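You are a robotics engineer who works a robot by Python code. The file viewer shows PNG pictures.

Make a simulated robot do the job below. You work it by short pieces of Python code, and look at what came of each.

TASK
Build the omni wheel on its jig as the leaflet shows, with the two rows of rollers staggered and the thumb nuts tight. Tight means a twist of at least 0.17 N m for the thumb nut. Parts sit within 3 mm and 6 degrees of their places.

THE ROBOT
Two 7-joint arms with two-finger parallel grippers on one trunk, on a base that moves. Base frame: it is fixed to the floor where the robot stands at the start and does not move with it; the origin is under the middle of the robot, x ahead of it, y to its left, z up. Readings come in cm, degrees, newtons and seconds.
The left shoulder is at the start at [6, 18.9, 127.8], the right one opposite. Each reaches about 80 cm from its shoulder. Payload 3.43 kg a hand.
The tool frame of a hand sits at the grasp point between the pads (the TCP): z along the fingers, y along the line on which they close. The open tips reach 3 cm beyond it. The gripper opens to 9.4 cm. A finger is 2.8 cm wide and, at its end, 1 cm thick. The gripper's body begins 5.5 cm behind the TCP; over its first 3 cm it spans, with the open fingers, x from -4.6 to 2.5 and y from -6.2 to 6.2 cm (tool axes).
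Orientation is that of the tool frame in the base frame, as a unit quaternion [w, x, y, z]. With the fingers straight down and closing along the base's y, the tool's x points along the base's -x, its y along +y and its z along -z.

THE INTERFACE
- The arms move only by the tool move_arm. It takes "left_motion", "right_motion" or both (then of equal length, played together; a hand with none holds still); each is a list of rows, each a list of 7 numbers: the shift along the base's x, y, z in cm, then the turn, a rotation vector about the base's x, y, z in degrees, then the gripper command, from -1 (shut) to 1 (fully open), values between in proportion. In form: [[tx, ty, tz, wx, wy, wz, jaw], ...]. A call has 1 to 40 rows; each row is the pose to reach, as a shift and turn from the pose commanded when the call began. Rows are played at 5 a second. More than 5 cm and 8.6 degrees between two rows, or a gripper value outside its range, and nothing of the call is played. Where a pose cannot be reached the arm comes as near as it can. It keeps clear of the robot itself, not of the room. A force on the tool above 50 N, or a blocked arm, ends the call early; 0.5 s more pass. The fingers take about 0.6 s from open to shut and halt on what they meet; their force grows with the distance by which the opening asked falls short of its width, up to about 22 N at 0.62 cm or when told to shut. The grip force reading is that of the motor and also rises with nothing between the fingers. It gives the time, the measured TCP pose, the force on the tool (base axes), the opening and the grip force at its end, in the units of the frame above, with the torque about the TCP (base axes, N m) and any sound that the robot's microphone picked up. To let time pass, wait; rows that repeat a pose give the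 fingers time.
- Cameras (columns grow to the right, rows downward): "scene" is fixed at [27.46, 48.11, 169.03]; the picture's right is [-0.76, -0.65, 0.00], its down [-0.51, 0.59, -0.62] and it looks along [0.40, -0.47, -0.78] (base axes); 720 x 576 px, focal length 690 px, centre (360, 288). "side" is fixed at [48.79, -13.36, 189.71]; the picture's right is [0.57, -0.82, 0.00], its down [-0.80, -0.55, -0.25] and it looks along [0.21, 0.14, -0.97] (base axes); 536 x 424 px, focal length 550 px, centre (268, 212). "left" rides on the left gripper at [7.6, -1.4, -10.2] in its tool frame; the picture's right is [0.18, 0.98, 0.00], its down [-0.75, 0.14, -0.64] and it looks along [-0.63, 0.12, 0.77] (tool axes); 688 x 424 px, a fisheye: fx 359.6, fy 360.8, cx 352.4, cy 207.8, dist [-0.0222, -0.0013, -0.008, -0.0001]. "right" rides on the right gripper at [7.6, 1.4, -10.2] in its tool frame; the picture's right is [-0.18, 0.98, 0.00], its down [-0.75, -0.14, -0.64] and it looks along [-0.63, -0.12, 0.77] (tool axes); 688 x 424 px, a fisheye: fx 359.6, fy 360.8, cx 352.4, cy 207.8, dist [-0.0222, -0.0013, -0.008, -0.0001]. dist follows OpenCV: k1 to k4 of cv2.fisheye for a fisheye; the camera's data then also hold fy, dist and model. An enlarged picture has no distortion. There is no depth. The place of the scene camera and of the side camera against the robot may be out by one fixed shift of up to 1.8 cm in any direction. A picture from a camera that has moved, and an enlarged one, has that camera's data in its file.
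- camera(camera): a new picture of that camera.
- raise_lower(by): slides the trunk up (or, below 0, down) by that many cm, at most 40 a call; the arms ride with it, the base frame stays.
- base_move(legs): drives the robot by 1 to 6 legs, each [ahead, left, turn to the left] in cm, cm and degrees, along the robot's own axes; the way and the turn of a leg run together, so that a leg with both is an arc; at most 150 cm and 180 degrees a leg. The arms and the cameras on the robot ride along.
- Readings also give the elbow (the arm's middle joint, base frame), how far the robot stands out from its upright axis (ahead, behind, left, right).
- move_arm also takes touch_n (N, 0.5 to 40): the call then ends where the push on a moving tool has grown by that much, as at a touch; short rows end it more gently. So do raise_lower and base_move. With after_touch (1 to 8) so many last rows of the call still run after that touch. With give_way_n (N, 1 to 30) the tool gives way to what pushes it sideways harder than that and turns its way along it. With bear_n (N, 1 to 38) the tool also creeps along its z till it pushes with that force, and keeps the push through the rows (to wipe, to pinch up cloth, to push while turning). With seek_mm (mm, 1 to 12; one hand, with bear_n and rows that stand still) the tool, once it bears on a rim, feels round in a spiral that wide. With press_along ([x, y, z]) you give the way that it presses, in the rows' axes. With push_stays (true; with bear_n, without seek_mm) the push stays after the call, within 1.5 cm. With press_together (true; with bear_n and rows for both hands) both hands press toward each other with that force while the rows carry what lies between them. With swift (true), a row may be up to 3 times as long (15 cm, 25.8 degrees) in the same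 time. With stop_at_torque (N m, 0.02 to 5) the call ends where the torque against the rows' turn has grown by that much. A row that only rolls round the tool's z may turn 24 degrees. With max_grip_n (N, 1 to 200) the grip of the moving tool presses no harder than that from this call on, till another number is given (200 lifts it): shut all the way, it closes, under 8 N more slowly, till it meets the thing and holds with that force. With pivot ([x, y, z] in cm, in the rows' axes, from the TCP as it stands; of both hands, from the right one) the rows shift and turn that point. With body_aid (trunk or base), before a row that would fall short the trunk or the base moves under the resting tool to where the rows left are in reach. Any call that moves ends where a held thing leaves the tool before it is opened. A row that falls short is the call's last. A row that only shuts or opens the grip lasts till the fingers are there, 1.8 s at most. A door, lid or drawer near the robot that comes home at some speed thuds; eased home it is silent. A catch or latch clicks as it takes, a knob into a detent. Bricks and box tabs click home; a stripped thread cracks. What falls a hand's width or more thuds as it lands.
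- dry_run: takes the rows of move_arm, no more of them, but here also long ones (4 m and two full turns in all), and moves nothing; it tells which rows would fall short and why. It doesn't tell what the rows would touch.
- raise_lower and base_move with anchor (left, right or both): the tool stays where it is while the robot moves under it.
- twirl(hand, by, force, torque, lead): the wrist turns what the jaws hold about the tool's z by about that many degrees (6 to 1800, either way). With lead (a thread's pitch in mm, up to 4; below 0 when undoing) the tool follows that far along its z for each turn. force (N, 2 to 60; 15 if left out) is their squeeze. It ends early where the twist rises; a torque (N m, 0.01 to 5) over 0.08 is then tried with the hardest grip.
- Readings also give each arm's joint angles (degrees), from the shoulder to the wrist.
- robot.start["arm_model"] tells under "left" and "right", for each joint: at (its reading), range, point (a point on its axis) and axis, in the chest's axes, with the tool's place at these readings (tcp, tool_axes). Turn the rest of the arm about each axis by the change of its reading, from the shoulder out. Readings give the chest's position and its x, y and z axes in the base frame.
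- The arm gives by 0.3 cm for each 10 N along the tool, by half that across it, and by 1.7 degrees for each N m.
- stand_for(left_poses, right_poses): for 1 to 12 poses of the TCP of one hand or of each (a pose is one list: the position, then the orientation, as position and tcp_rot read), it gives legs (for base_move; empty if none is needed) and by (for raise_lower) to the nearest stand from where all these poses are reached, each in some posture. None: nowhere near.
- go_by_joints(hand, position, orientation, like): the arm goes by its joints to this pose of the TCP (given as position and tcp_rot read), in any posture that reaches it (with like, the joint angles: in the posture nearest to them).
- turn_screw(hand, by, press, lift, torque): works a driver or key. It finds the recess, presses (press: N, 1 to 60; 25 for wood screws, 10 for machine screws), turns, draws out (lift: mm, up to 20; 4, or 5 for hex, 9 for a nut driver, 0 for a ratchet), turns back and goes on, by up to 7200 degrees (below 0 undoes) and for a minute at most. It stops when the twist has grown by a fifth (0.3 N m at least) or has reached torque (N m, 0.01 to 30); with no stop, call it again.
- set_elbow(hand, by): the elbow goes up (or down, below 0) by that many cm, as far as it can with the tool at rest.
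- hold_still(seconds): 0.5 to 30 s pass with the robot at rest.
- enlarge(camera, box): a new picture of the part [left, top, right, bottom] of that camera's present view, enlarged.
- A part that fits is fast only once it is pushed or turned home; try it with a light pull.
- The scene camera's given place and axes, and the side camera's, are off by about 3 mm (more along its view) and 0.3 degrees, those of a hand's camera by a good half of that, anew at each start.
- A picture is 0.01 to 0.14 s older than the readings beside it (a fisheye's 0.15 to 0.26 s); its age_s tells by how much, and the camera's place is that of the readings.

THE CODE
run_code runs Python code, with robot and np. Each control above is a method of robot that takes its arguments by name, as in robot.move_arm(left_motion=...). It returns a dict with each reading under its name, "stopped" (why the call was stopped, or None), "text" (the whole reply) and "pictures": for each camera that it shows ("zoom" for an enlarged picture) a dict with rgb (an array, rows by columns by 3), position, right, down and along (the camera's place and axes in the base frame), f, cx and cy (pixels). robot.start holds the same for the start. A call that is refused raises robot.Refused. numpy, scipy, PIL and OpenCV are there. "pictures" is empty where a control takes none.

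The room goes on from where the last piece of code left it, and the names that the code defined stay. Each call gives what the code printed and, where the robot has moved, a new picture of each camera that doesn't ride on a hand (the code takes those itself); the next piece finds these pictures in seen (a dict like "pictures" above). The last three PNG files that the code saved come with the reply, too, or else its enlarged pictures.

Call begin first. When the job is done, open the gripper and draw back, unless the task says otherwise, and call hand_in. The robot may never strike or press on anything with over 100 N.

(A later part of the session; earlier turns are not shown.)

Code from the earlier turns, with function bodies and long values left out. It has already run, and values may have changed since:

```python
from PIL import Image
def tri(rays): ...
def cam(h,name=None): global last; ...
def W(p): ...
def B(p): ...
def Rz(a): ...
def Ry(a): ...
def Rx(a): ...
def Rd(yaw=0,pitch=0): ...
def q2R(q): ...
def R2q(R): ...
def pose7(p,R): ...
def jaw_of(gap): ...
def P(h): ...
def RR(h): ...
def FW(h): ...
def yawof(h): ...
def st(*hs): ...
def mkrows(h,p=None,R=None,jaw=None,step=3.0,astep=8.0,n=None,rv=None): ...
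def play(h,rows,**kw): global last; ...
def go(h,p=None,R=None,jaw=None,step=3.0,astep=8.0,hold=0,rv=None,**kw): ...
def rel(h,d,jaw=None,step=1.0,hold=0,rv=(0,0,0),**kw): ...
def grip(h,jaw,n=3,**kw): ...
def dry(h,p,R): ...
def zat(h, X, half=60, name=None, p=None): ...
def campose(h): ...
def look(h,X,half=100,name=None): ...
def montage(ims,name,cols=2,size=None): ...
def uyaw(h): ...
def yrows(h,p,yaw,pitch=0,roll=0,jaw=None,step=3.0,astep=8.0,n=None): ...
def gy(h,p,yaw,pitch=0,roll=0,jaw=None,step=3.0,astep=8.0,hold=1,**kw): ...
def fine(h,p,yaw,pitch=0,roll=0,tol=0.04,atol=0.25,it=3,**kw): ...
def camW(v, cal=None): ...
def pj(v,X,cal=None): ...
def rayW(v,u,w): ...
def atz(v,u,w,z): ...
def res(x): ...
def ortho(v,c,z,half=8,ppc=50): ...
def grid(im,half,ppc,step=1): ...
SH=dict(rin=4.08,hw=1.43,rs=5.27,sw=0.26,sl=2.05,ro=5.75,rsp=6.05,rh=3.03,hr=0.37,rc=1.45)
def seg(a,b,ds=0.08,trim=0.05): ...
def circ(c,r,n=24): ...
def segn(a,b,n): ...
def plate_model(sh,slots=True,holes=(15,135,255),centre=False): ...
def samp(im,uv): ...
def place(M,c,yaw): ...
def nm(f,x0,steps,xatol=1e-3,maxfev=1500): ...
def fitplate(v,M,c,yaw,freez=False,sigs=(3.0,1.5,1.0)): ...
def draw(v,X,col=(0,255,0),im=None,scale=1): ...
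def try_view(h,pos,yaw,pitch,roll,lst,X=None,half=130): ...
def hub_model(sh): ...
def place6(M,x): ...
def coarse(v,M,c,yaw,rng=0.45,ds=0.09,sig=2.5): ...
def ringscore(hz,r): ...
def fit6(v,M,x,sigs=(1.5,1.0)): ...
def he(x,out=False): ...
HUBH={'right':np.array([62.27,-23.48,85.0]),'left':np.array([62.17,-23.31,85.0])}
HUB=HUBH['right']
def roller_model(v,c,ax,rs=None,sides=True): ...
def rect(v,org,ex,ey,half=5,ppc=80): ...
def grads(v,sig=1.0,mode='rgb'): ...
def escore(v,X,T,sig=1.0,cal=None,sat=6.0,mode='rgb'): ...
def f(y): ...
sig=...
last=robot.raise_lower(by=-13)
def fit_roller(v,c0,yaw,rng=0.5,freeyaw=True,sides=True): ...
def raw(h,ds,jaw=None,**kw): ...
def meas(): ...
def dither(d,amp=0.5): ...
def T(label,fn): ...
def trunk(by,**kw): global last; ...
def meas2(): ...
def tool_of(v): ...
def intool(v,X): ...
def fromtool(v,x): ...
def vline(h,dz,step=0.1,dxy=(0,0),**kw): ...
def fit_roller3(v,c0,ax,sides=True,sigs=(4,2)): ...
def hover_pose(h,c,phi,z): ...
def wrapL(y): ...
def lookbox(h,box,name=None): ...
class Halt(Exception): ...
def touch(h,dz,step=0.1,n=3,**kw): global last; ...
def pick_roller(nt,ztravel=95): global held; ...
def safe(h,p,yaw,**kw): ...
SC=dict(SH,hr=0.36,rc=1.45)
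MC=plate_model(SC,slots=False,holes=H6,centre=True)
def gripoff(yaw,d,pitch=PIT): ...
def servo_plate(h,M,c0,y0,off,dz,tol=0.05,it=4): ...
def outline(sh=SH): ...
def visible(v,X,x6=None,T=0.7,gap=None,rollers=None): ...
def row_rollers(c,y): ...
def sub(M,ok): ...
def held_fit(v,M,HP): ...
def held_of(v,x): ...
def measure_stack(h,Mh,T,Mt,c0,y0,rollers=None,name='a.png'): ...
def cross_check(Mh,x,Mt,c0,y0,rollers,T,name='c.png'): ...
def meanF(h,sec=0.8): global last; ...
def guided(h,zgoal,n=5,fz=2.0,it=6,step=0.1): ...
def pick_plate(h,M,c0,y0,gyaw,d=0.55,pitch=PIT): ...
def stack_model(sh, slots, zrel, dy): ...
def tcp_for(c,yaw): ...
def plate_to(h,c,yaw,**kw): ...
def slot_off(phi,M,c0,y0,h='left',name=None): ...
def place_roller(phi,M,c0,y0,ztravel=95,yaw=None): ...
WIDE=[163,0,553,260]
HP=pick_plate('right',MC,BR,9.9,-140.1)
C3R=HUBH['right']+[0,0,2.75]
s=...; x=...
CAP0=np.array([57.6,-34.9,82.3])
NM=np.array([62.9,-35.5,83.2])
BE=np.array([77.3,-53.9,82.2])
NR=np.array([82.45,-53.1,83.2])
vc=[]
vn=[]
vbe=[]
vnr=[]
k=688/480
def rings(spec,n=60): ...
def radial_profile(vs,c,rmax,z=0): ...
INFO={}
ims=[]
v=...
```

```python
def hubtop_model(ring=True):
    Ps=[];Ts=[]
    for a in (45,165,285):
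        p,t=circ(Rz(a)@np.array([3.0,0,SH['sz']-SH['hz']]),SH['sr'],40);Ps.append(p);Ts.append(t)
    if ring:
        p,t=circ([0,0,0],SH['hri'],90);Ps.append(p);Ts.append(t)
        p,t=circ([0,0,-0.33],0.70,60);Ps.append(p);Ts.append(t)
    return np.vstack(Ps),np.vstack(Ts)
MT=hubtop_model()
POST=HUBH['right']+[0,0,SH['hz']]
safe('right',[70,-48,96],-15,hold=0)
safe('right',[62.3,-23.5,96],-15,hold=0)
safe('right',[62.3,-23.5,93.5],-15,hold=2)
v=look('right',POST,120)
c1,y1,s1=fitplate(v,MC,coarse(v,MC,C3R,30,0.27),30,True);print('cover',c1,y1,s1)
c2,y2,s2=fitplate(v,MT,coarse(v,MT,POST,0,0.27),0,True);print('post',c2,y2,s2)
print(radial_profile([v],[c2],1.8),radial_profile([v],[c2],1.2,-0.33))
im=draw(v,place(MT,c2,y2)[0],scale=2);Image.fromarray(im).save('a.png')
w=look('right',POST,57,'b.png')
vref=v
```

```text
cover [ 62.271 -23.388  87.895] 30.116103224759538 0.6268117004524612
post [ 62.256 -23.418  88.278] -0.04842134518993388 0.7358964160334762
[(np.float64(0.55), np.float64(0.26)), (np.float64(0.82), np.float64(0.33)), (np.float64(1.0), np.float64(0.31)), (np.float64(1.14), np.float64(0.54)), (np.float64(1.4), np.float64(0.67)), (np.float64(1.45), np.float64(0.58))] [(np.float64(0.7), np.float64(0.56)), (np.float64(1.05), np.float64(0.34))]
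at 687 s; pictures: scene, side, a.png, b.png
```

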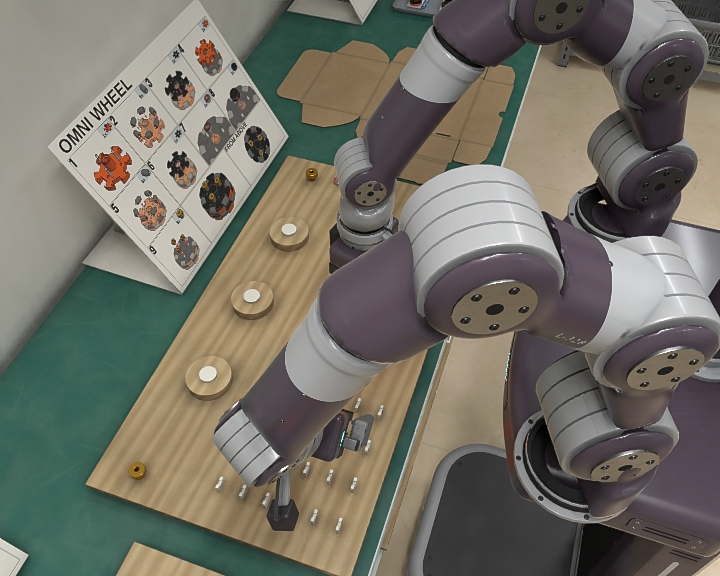

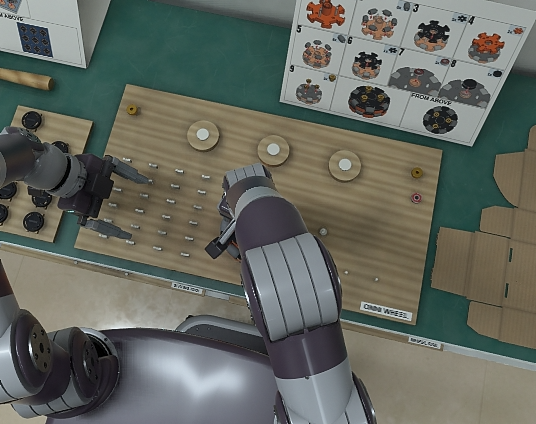

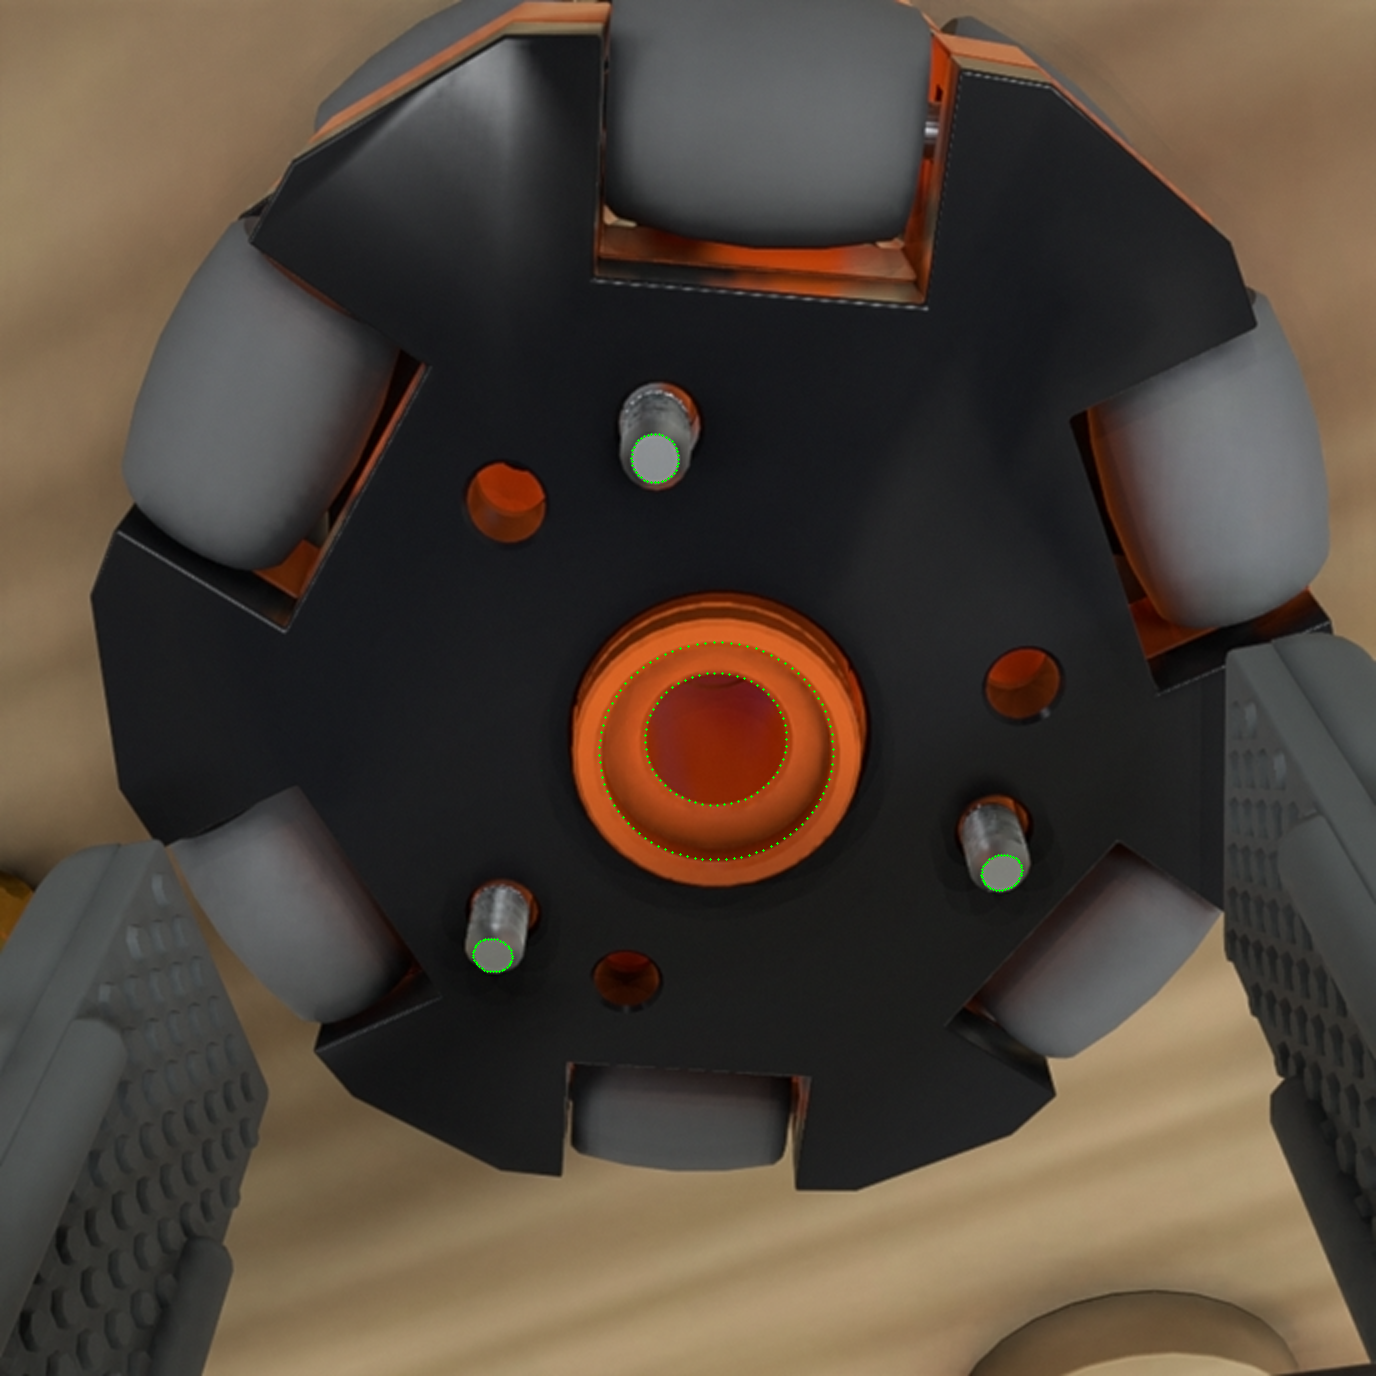

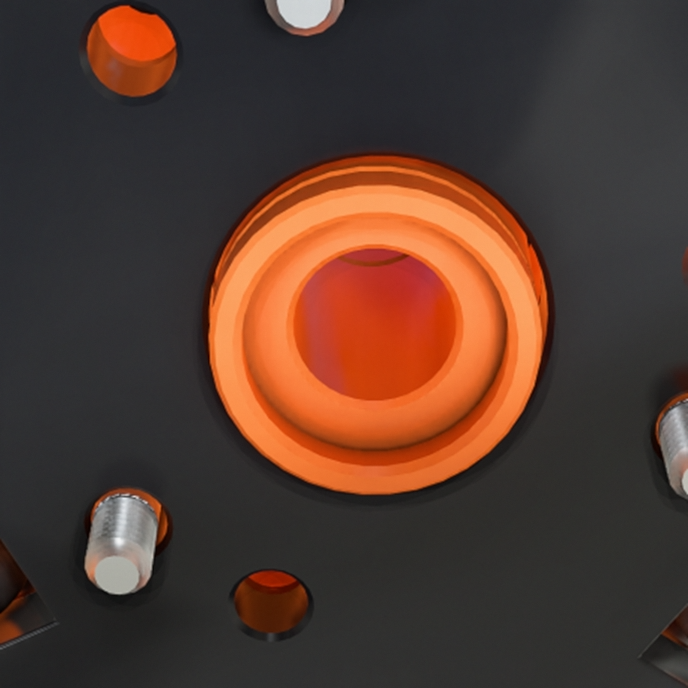

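```python
MB=rings([(0.40,0),(0.595,0),(0.94,0),(1.085,0)])
def fit_round(v,M,c0,rng=0.4,freez=True,sigs=(4,2,1.5),sat=15):
    if rng>0:
        g=np.arange(-rng,rng+1e-6,0.05)
        _,a,b=max((escore(v,M[0]+c0+[a,b,0],M[1],4,sat=sat),a,b) for a in g for b in g);c0=c0+[a,b,0]
    o,_=camW(v);d=(c0-o)/np.linalg.norm(c0-o)
    E=np.array([[1,0,0],[0,1,0],d]) if freez else np.array([[1.,0,0],[0,1,0]])
    y=np.zeros(len(E))
    for sig in sigs: y,s=nm(lambda y:-escore(v,M[0]+c0+y@E,M[1],sig,sat=sat),y,np.array([.01,.01,.05][:len(E)])*sig)
    return c0+y@E,s
def servo_round(h,M,c0,xy,tol=0.05,it=4,half=57,smin=0.25):
    c0=np.array(c0,float)
    for i in range(it):
        v=look(h,c0,half);c,s=fit_round(v,M,c0,0.4,False);c3,s3=fit_round(v,M,c,0,True)
        if abs(c3[2]-c[2])<0.35: c=(c+c3)/2
        p,R=tool_of(v);e=c-p-R@np.array([xy[0],xy[1],0]);print('  round',c,round(s,2),'free',c3,'err',e)
        if s<smin: Image.fromarray(draw(v,M[0]+c)).save('a.png');raise Halt('poor fit')
        c0[:2]=c[:2]
        if np.linalg.norm(e[:2])<tol: break
        raw(h,[[e[0],e[1],0]]*3)
    return v,c
BE=np.array([77.41,-54.18,82.2])
safe('right',[66,-35,96],-15,jaw=jaw_of(3.0),hold=0)
p=BE-Rd(-15)@np.array([-0.5,0,0])
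safe('right',[p[0],p[1],93],-15,hold=0)
safe('right',[p[0],p[1],86.2],-15,step=2,hold=2);st('right')
v,c=servo_round('right',MB,BE,(-0.5,0))
hit=touch('right',-2.0,0.1);print(hit);st('right')
v=look('right',BE,57);c3,s=fit_round(v,MB,c,0.2,True);print(intool(v,c3),s)
Image.fromarray(draw(v,MB[0]+c3)).save('a.png')
```

```text
right t 691.6 P [ 76.883 -54.133  86.02 ] ypr [-14.818  -0.329  -0.249] F [-0.205  0.297  0.   ] M [ 0.002 -0.022  0.   ] gap 3.0 gf 0.2 J [16.0, 44.7, 22.0, 74.1, -0.4, 38.7, -1.0] stop None
  round [ 77.416 -53.968  82.257] 0.63 free [ 77.386 -53.956  82.313] err [-0.005  0.219 -3.879]
  round [ 77.438 -54.092  82.201] 0.65 free [ 77.437 -54.092  82.202] err [-0.04  -0.034 -3.831]
  round [ 77.445 -54.105  82.203] 0.65 free [ 77.443 -54.105  82.205] err [-0.031  0.008 -3.828]
True
right t 697.2 P [ 76.912 -54.113  84.52 ] ypr [-14.704  -0.208  -0.357] F [0.241 0.335 0.2  ] M [-0.028  0.011  0.01 ] gap 3.0 gf 0.1 J [15.9, 46.5, 22.5, 73.2, -0.4, 37.2, -1.0] stop stopped in row 18 (right hand): the force on the tool changed by as much as was asked; the commanded pose now lies on the row's line, as far along as the tool got
[-0.471  0.085  2.271] 0.6533430839105809
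at 697 s; pictures: scene, side, a.png
```

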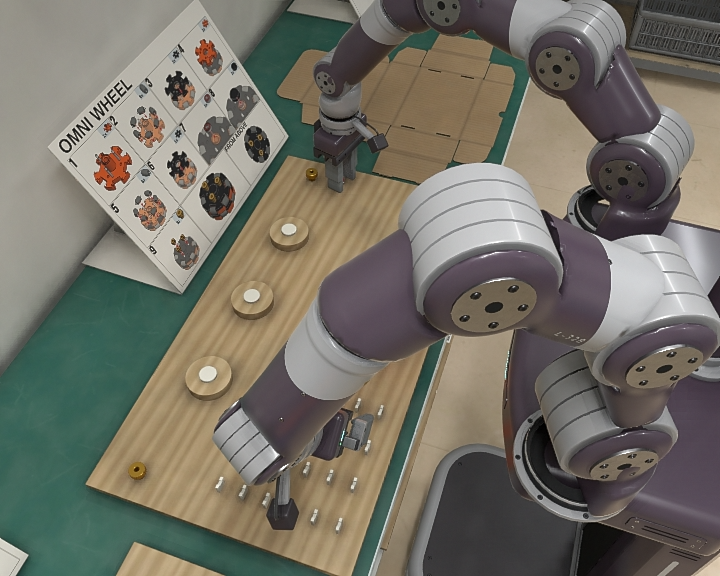

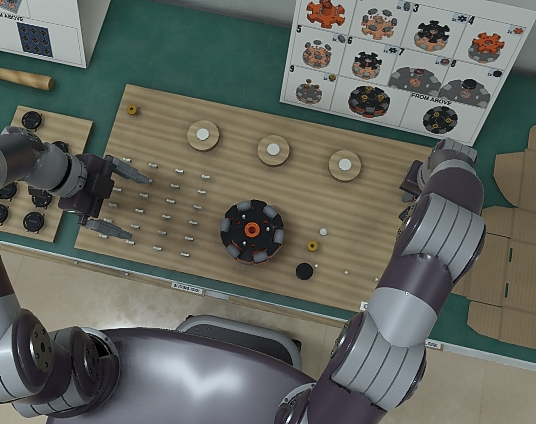

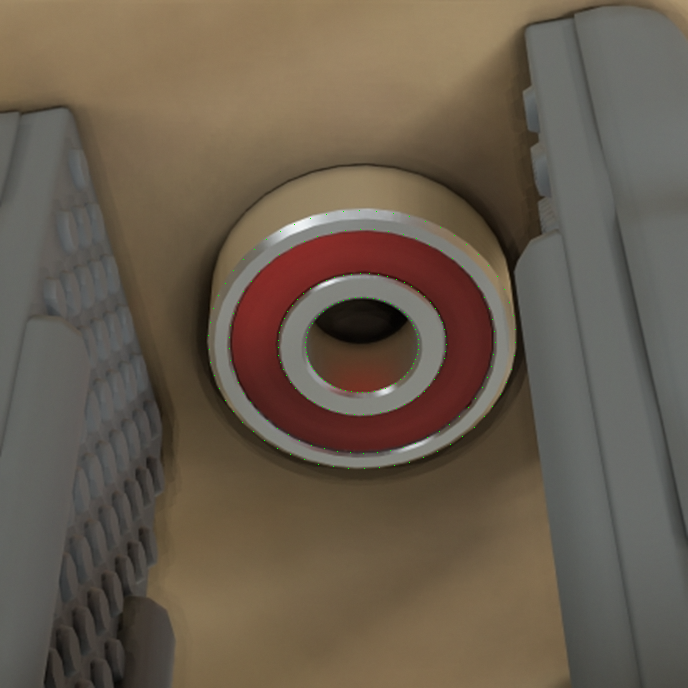

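```python
raw('right',[[0,0,0.5],[0,0,0.32],[0,0,0.32]])
grip('right',-1,n=4,max_grip_n=15);st('right')
vline('right',2,0.4)
v=look('right',P('right')+RR('right')@np.array([-0.5,0,2.6]),57);c3,s=fit_round(v,MB,fromtool(v,[-0.47,0,2.6]),0.15,True);HB=intool(v,c3);print(HB,s)
Image.fromarray(draw(v,MB[0]+c3)).save('a.png')
safe('right',P('right')+[0,0,8],-15,hold=0)
p=POST-Rd(-15)@HB
safe('right',p+[0,0,4],-15,hold=0)
safe('right',p+[0,0,1.9],-15,step=1,hold=2);st('right')
def vis_round(v,X,c,r,H):
    o,_=camW(v);ok=np.ones(len(X),bool)
    for z in np.linspace(c[2],c[2]-H,8):
        s=(z-o[2])/(X[:,2]-o[2]);Q=o+s[:,None]*(X-o)
        ok&=~((np.linalg.norm(Q[:,:2]-c[:2],axis=1)<r+0.06)&(s<1))
    return ok
# rigid model of the top of the stack, origin at the post's top
Pc,Tc=place(plate_model(SC,False,(45,165,285),False),c1-c2+[0,0,0],y1-y2)
Pt,Tt=rings([(1.40,0)],90)
MTOP=(np.vstack([MT[0],Pt,Pc]),np.vstack([MT[1],Tt,Tc]))
def measure_top(h,Mh,HBx,r,H,Mt,c0,name='b.png',half=110,fix=False):
    v=look(h,c0,half);gap=last[h+'_finger_gap']
    ch=fromtool(v,HBx);Mm=sub(Mh,visible(v,Mh[0]+ch,gap=gap+0.4))
    ch,s=fit_round(v,Mm,ch,0,not fix,sigs=(2,1.2))
    X=Mt[0]+c0;Mm2=sub(Mt,visible(v,X,gap=gap)&vis_round(v,X,ch,r,H))
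    c,y,s2=fitplate(v,Mm2,coarse(v,Mm2,c0,0,0.27),0,True)
    im=draw(v,Mm[0]+ch,(255,255,0),scale=2);im=draw(v,place(Mm2,c,y)[0],(0,255,0),im,2)
    if name: Image.fromarray(im).save(name)
    print('held',intool(v,ch),round(s,2),'| target',c,round(y,2),round(s2,2),'| err',c-ch)
    return v,ch,c,y
v,ch,c,y=measure_top('right',MB,HB,1.1,0.7,MTOP,POST,fix=True)
w=look('left',POST+[0,0,1],57,'c.png')
```

```text
right t 699.8 P [ 76.925 -53.946  84.9  ] ypr [-14.704  -0.093  -0.35 ] F [-0.24  -0.873  0.1  ] M [0.013 0.006 0.03 ] gap 2.1 gf 12.5 J [15.8, 46.4, 22.3, 73.1, -0.5, 38.0, -0.8] stop None
[-0.494 -0.045  2.633] 0.48024209038087945
right t 706.5 P [ 61.692 -23.097  92.81 ] ypr [-14.705   0.007  -0.114] F [-0.354  0.464  0.2  ] M [ 0.019 -0.007 -0.03 ] gap 2.1 gf 12.9 J [-30.8, 15.7, 30.5, 103.2, -0.1, 30.6, 45.5] stop None
held [-0.508 -0.046  2.633] 0.62 | target [ 62.211 -23.547  88.392] -0.09 0.61 | err [-0.038 -0.201 -1.868]
at 706 s; pictures: scene, side, a.png, b.png, c.png
```

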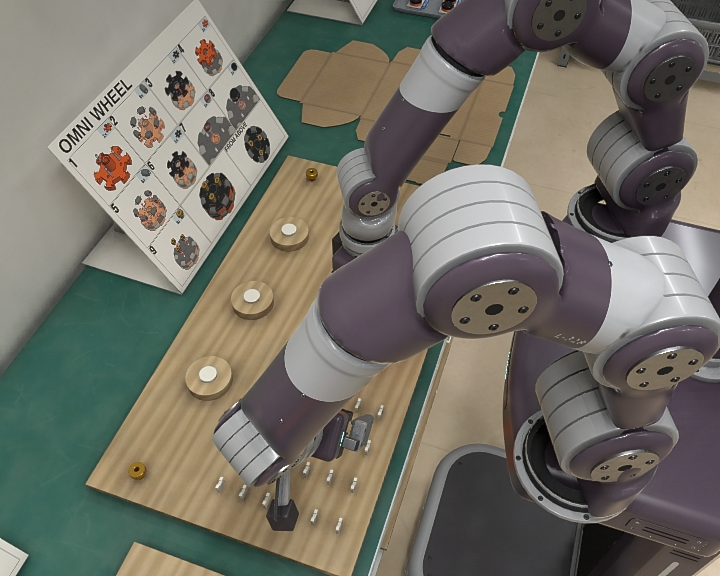

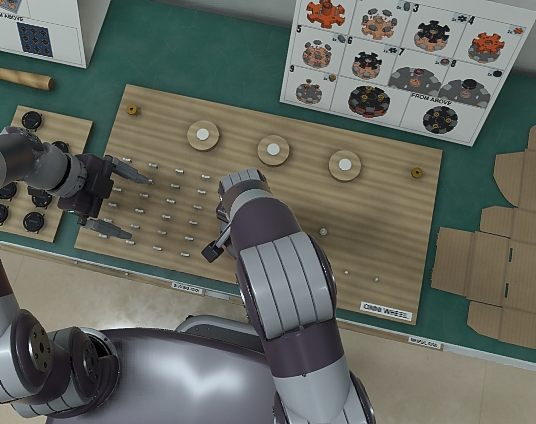

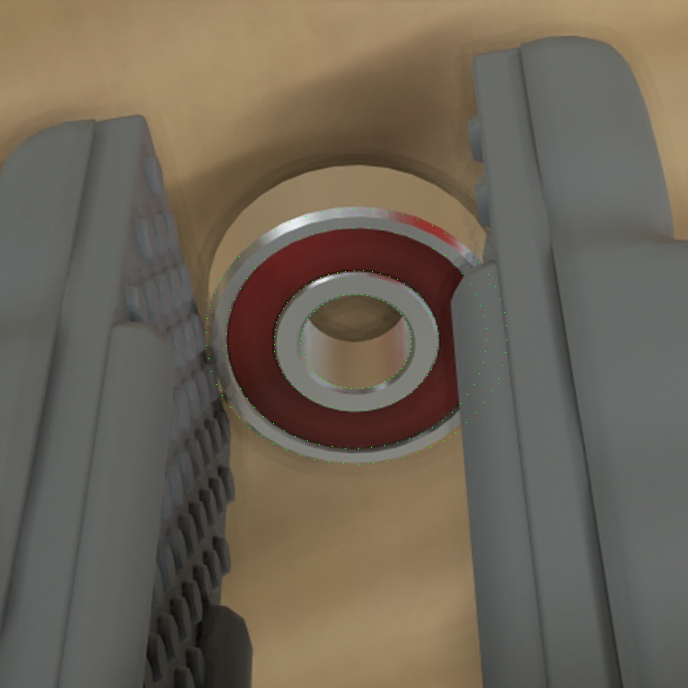

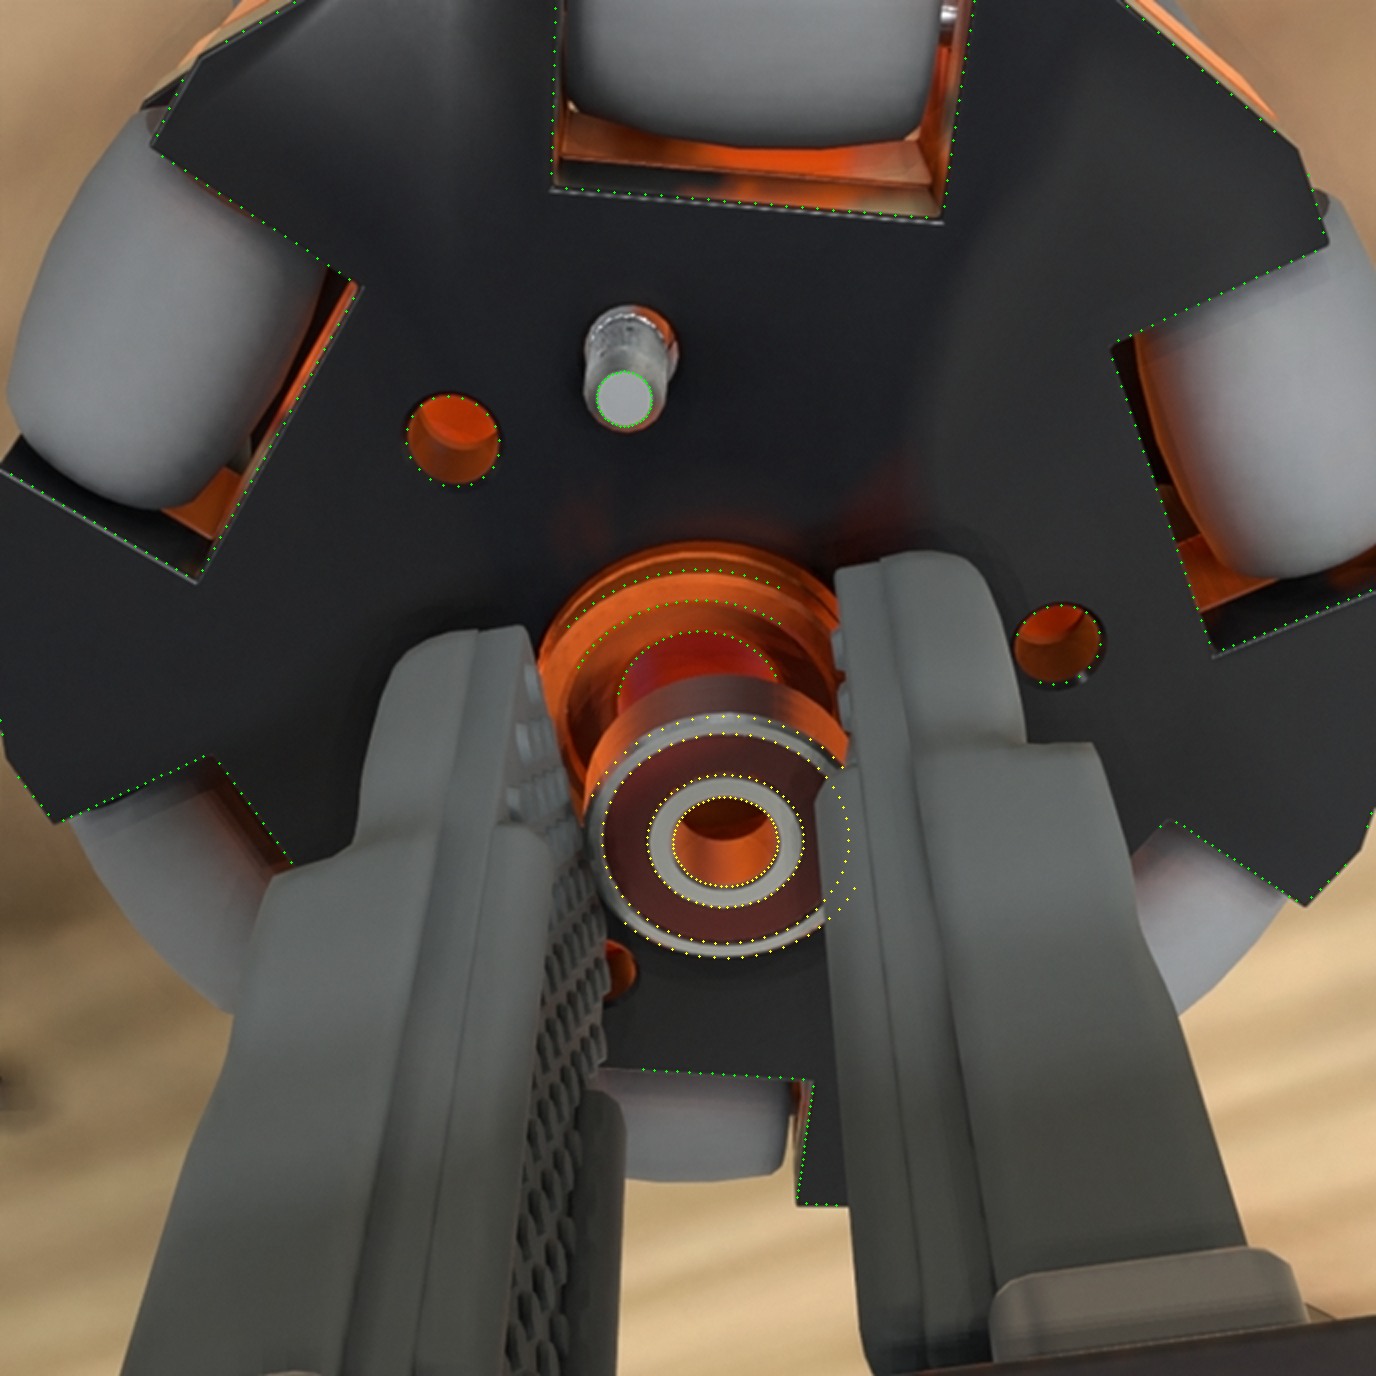

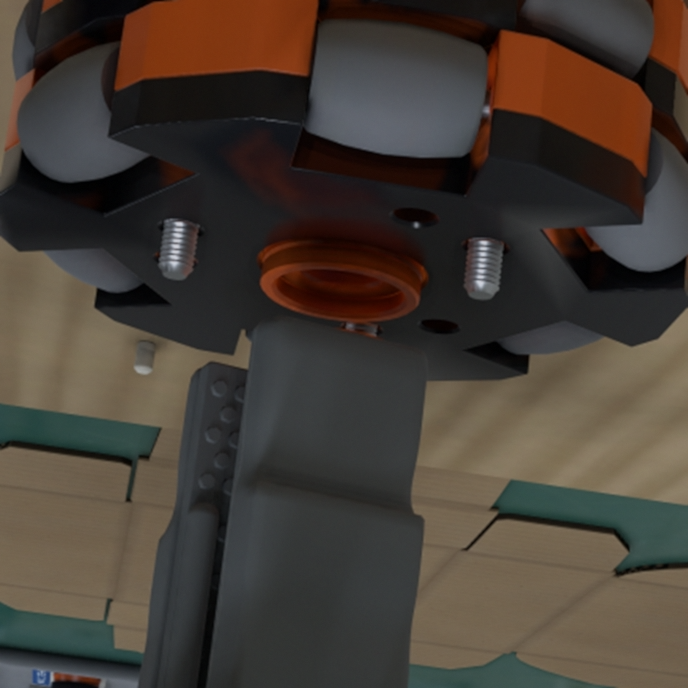

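```python
HB=intool(v,ch)
def insert_round(h,Mh,HBx,r,H,Mt,c0,hover,goal,ok_at,tol=0.03,attempts=4,n=3,bias=(0,0)):
    for a in range(attempts):
        for i in range(6):
            v,ch,c,y=measure_top(h,Mh,HBx,r,H,Mt,c0,name=None,fix=True);e=c-ch+[bias[0],bias[1],0]
            if np.linalg.norm(e[:2])<tol and abs(e[2]+hover)<0.12: break
            g=1.0 if np.linalg.norm(e[:2])>0.08 else 0.7
            raw(h,[[g*e[0],g*e[1],e[2]+hover if abs(e[2]+hover)>0.08 else 0]]*3)
        hit=touch(h,e[2]+goal,0.05,n)
        v,ch,c,y=measure_top(h,Mh,HBx,r,H,Mt,c0,fix=True);print('attempt',a,'hit',hit,'height',(ch-c)[2],'F',FW(h))
        if (ch-c)[2]<ok_at: return True
        raw(h,[[0,0,hover-(ch-c)[2]]]*2)
    return False
ok=insert_round('right',MB,HB,1.1,0.7,MTOP,POST,0.9,0.33,0.55,attempts=3)
print(ok);st('right')
w=look('left',POST+[0,0,1],57,'c.png')
```

```text
held [-0.507 -0.046  2.633] 0.62 | target [ 62.207 -23.547  88.398] -0.1 0.6 | err [-0.041 -0.2   -1.862]
held [-0.509 -0.05   2.633] 0.62 | target [ 62.238 -23.487  88.276] -0.12 0.56 | err [ 0.008  0.057 -0.853]
held [-0.505 -0.054  2.633] 0.62 | target [ 62.249 -23.513  88.119] -0.06 0.56 | err [ 0.031  0.017 -0.9  ]
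held [-0.507 -0.053  2.633] 0.61 | target [ 62.25  -23.524  88.129] -0.09 0.56 | err [ 0.024  0.018 -0.88 ]
held [-0.502 -0.056  2.633] 0.59 | target [ 62.194 -23.447  88.321] -0.2 0.53 | err [ 0.017  0.005 -0.505]
attempt 0 hit True height 0.5054142128893488 F [-1.059  0.314 -0.3  ]
True
right t 711.5 P [ 61.833 -23.283  91.27 ] ypr [-14.705   0.121  -0.107] F [-1.059  0.314 -0.3  ] M [0.046 0.035 0.04 ] gap 2.1 gf 12.8 J [-30.4, 17.3, 31.6, 102.8, 0.0, 28.4, 45.0] stop stopped in row 11 (right hand): the force on the tool changed by as much as was asked; the commanded pose now lies on the row's line, as far along as the tool got
at 712 s; pictures: scene, side, b.png, c.png
```

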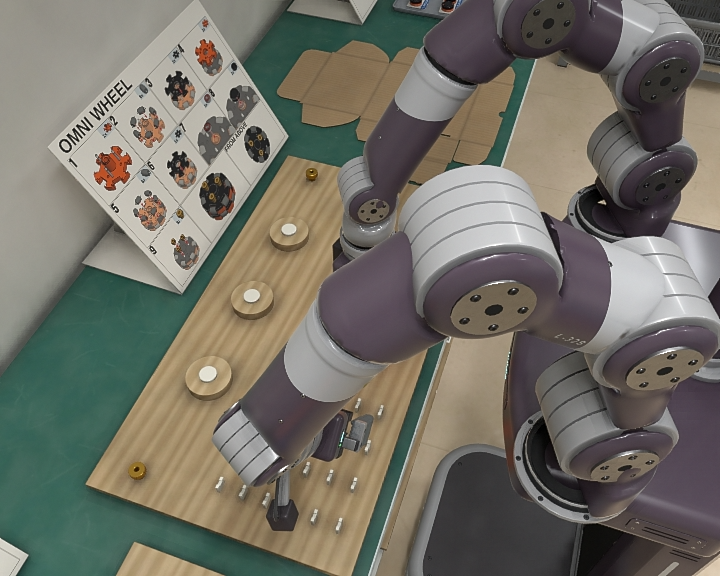

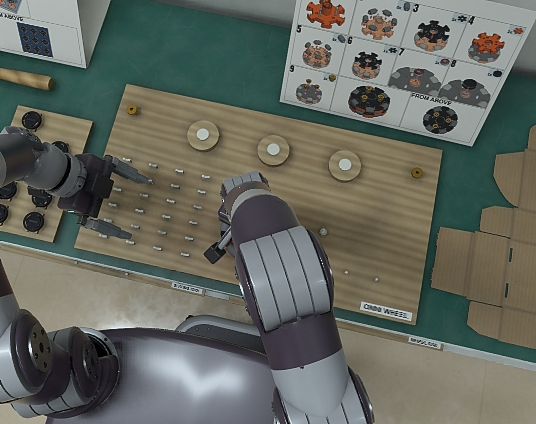

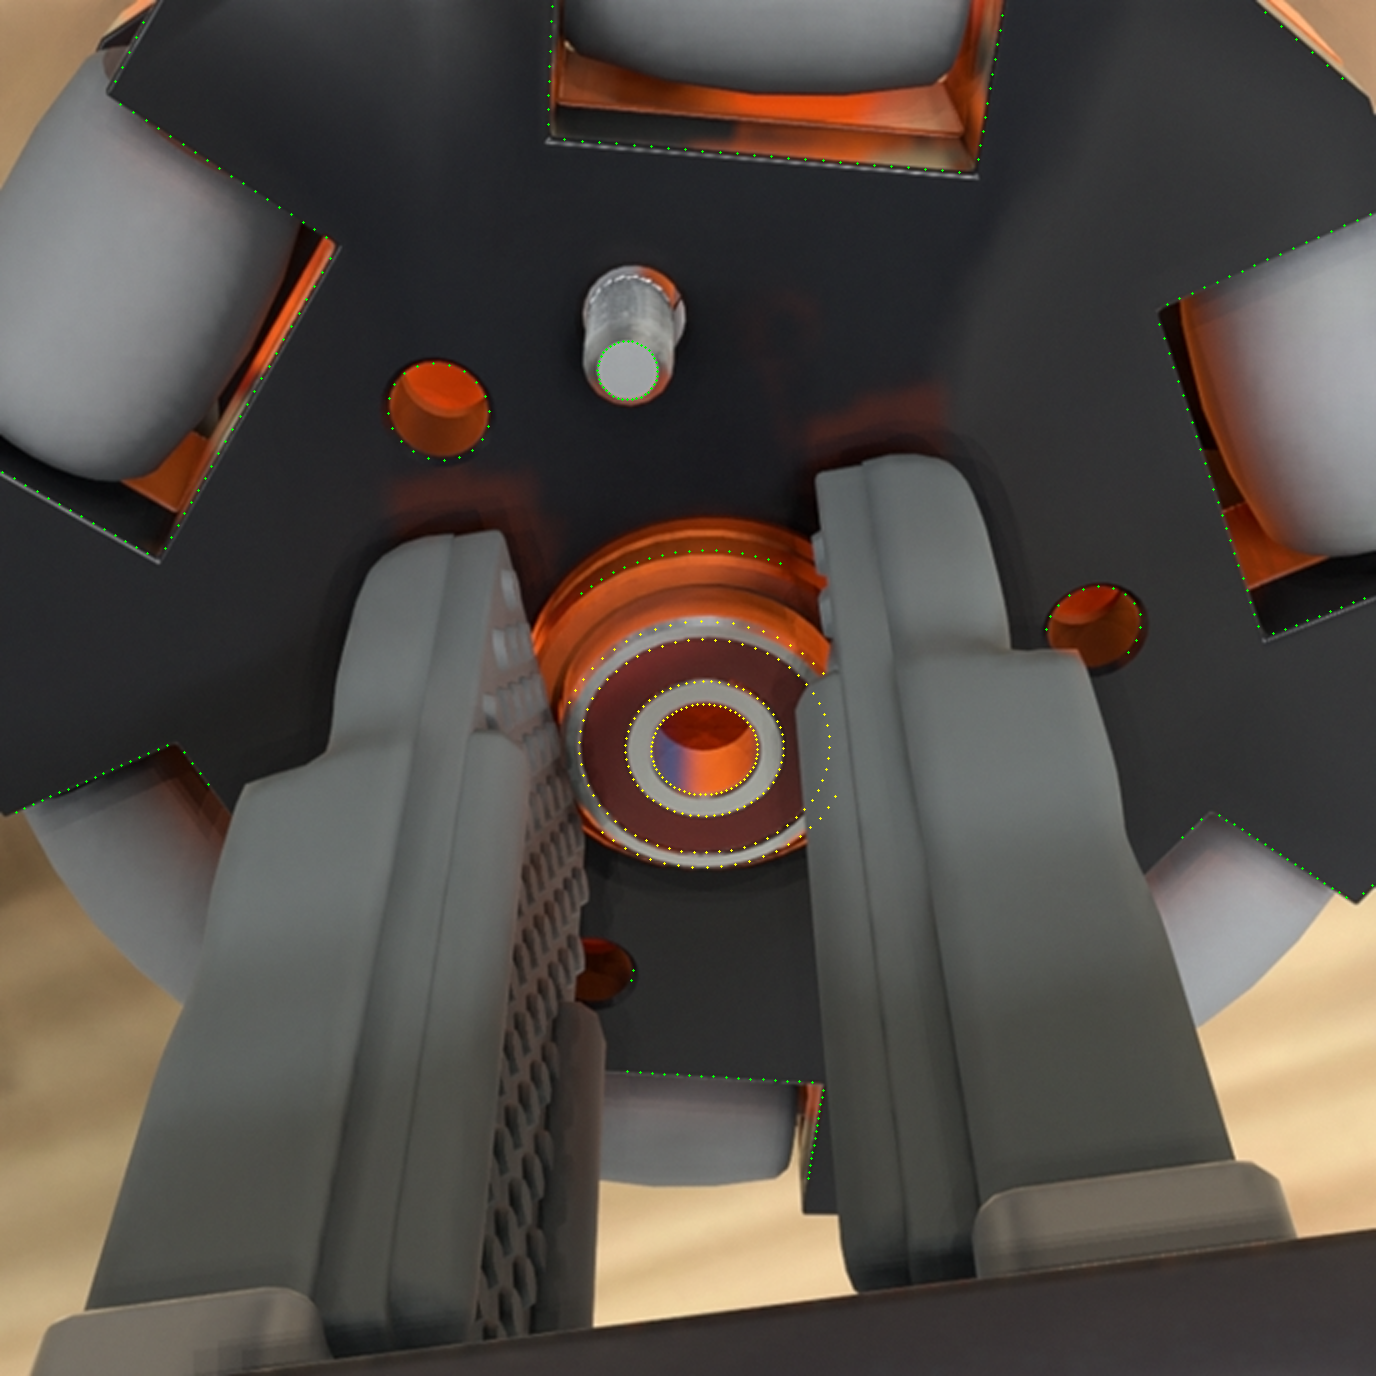

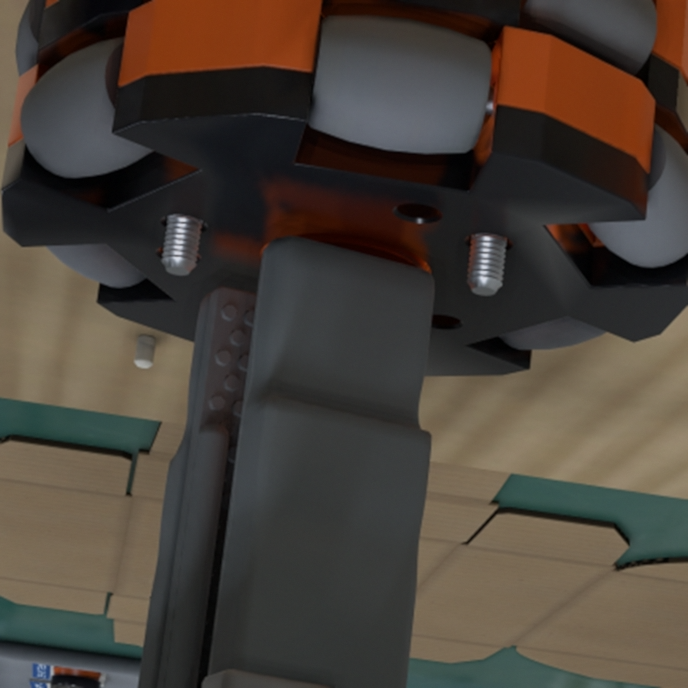

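```python
grip('right',jaw_of(2.7),n=4)
raw('right',[[0,0,z] for z in (0.3,0.6,1,2,3,3,3)])
def check_bear(name='a.png'):
    v=look('right',POST,110);Mm=sub(MTOP,visible(v,MTOP[0]+POST,gap=last['right_finger_gap'])&vis_round(v,MTOP[0]+POST,POST+[0,0,0.4],1.1,0.4))
    c,y,s=fitplate(v,Mm,coarse(v,Mm,POST,0,0.27),0,True)
    Mb=sub(MB,visible(v,MB[0]+c+[0,0,0.37],gap=last['right_finger_gap']))
    cb,s2=fit_round(v,Mb,c+[0,0,0.37],0.1,True);print('bearing - post',cb-c,s,s2)
check_bear()
z=look('right',POST,57,'a.png')
w=look('left',POST,40,'c.png')
```

```text
bearing - post [-0.002 -0.002  0.414] 0.7141822587418156 0.6954647933917195
at 714 s; pictures: scene, side, a.png, c.png
```

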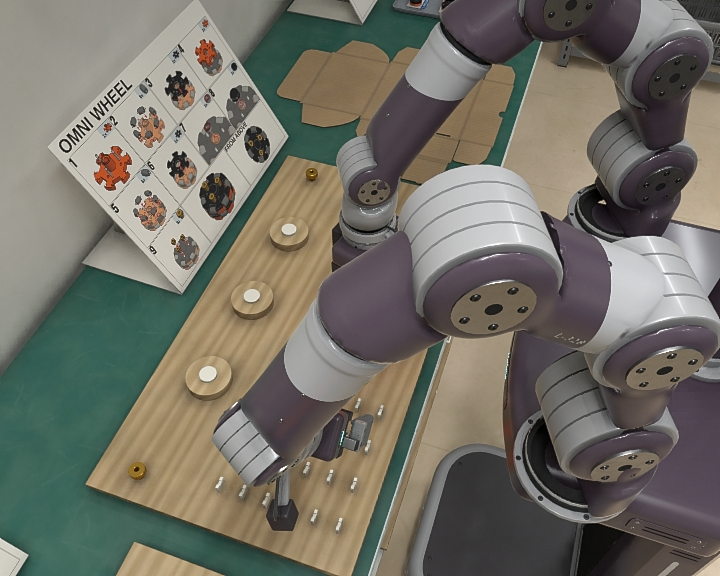

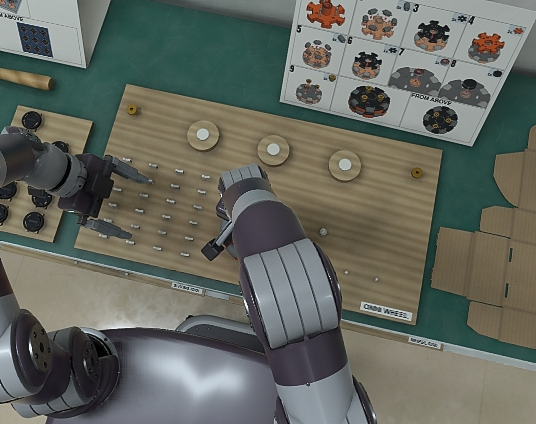

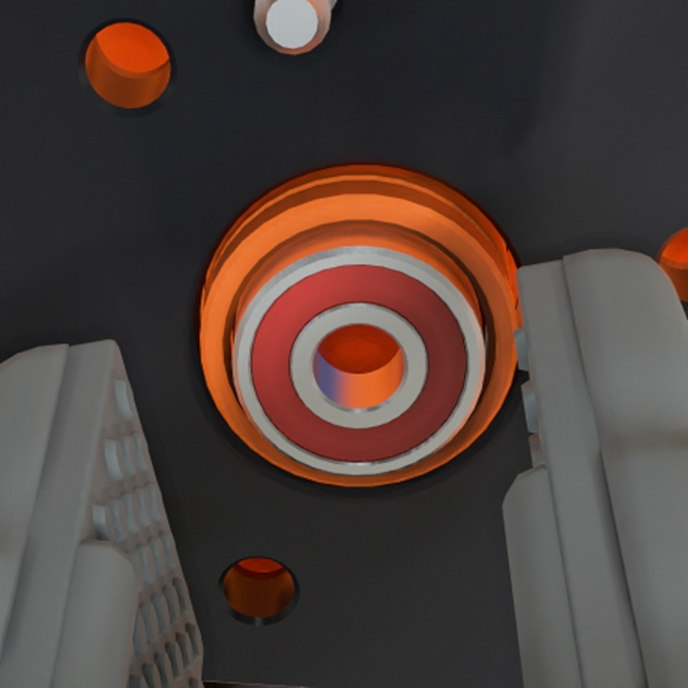

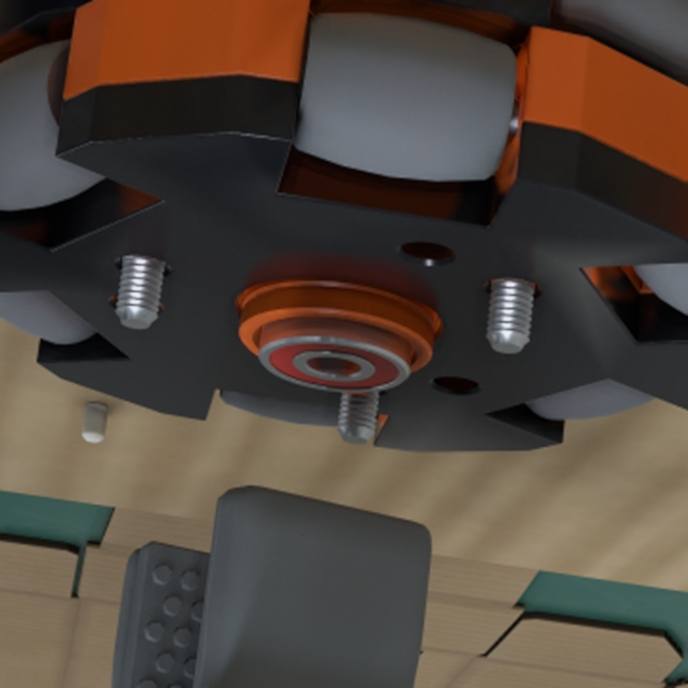

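```python
def sounds(r):
    return [l for l in r['text'].split('\n') if any(k in l.lower() for k in ('sound','click','thud','crack','heard'))]
grip('right',jaw_of(0.3),n=4)
safe('right',[62.25,-23.47,92.4],-15,step=1,hold=2)
hit=touch('right',-1.2,0.08,3);st('right');z0=P('right')[2]
raw('right',[[0,0,0]]*12,bear_n=18);st('right');print(sounds(last),last.get('right_mean force'))
raw('right',[[0,0,0.6],[0,0,1]]*1)
hit=touch('right',-1.2,0.08,3);print('touch before/after',z0,P('right')[2])
raw('right',[[0,0,1],[0,0,2.5],[0,0,2.5]]);grip('right',jaw_of(4.4),n=4)
check_bear()
w=look('left',POST,40,'c.png')
```

```text
right t 720.4 P [ 62.434 -23.532  91.7  ] ypr [-15.277   0.006  -0.114] F [ 0.521 -0.853  0.1  ] M [ 0.009 -0.004  0.   ] gap 0.48 gf 0.0 J [-29.7, 17.5, 31.1, 102.2, -0.3, 29.3, 45.1] stop stopped in row 12 (right hand): the force on the tool changed by as much as was asked; the commanded pose now lies on the row's line, as far along as the tool got
right t 723.0 P [ 62.409 -23.512  91.69 ] ypr [-15.277   0.006  -0.114] F [ 0.1   -3.807 18.1  ] M [-0.011  0.134 -0.02 ] gap 0.47 gf 0.0 J [-29.7, 17.7, 31.1, 101.9, -0.3, 29.2, 45.0] stop None
[] [0.57, -3.47, 17.32]
touch before/after 91.7 91.69
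bearing - post [-0.016  0.012  0.438] 0.6925298730971661 0.6889623782795796
at 728 s; pictures: scene, side, c.png
```

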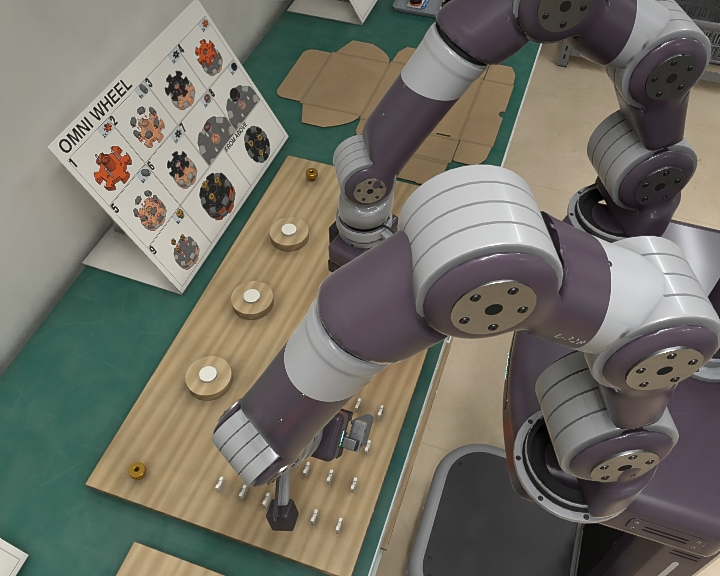

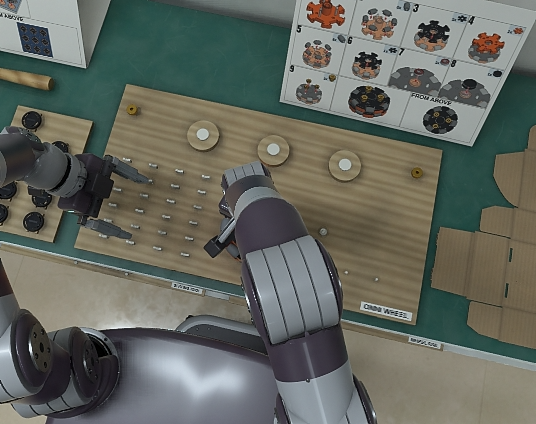

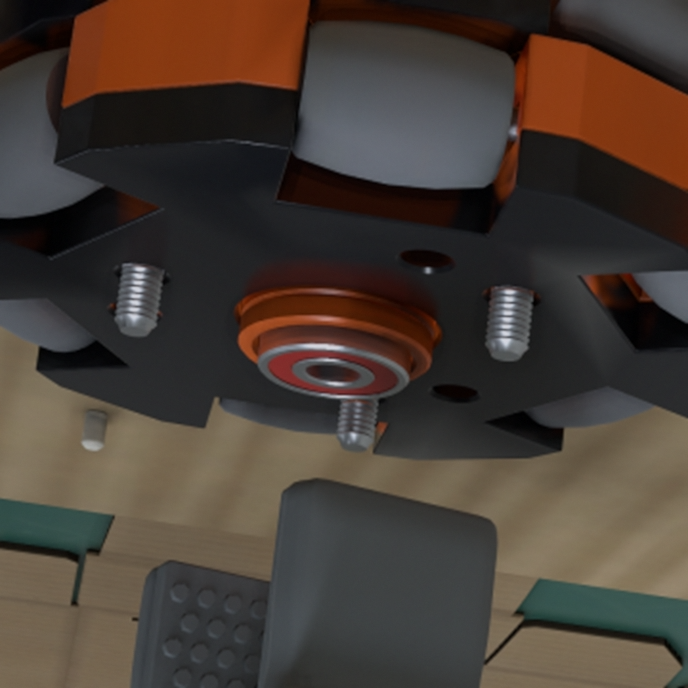

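```python
def near_half(M,v,c,lim=0.15):
    o,_=camW(v);d=(o-c)[:2];d/=np.linalg.norm(d);u=M[0][:,:2]/np.linalg.norm(M[0][:,:2],axis=1)[:,None]
    return sub(M,u@d>lim)
def cat(*Ms): return np.vstack([m[0] for m in Ms]),np.vstack([m[1] for m in Ms])
def cap_model(v,c,q): return cat(rings([(q[0],0),(q[1],-q[2])],90),near_half(rings([(q[1],-q[3])],120),v,c))
cs=INFO['cap'][1]
def f(y): return -np.mean([escore(v,*place(cap_model(v,cs[i],y[6:]),[y[2*i],y[2*i+1],82.32],0),sig,sat=8) for i,v in enumerate(vc)])
y=np.r_[np.ravel([atz(v,*pj(v,c)[0],82.25)[:2] for v,c in zip(vc,cs)]),1.55,1.7,0.15,0.85]
for sig in (4,2,1.5,1.5): y,s=nm(f,y,np.full(10,0.01*sig),maxfev=1200)
print(y,s);QC=y[6:]
montage([draw(v,place(cap_model(v,cs[i],QC),[y[2*i],y[2*i+1],82.32],0)[0]) for i,v in enumerate(vc)][:2],'a.png',2)
CAP=np.array([57.7,-34.9,82.32])
p=CAP-Rd(-15)@np.array([-0.5,0,0])
safe('right',[p[0],p[1],94],-15,jaw=jaw_of(4.3),hold=0)
safe('right',[p[0],p[1],86.5],-15,step=2,hold=2);st('right')
v=look('right',CAP,57);MCAP=cap_model(v,CAP,QC)
v,c=servo_round('right',MCAP,CAP,(-0.5,0),half=70,smin=0.2)
hit=touch('right',-2.3,0.1);print(hit);st('right')
v=look('right',CAP,70);c3,s=fit_round(v,MCAP,c,0.2,True);print(intool(v,c3),s)
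Image.fromarray(draw(v,MCAP[0]+c3)).save('b.png')
```

```text
[ 57.685 -34.961  57.692 -34.867  57.831 -34.873   1.555   1.712   0.191   0.958] 0.6297234474319474
right t 730.6 P [ 57.191 -34.867  86.59 ] ypr [-15.391  -0.108  -0.121] F [-0.52  -0.224 -0.9  ] M [ 0.017  0.015 -0.02 ] gap 4.37 gf 0.1 J [-13.5, 11.5, 42.7, 115.5, -0.6, 10.2, 29.2] stop None
  round [ 57.704 -34.899  82.377] 0.41 free [ 57.682 -34.885  82.435] err [-0.128  0.086 -4.181]
  round [ 57.757 -34.884  82.302] 0.43 free [ 57.765 -34.887  82.285] err [-0.     0.024 -4.197]
True
right t 736.3 P [ 57.291 -34.67   84.51 ] ypr [-15.391  -0.108  -0.121] F [-0.28   0.649  0.5  ] M [-0.045 -0.004 -0.01 ] gap 4.37 gf 0.0 J [-13.8, 14.7, 44.7, 113.6, -0.8, 6.9, 29.7] stop stopped in row 23 (right hand): the force on the tool changed by as much as was asked; the commanded pose now lies on the row's line, as far along as the tool got
[-0.538 -0.02   2.202] 0.473186559791929
at 736 s; pictures: scene, side, a.png, b.png
```

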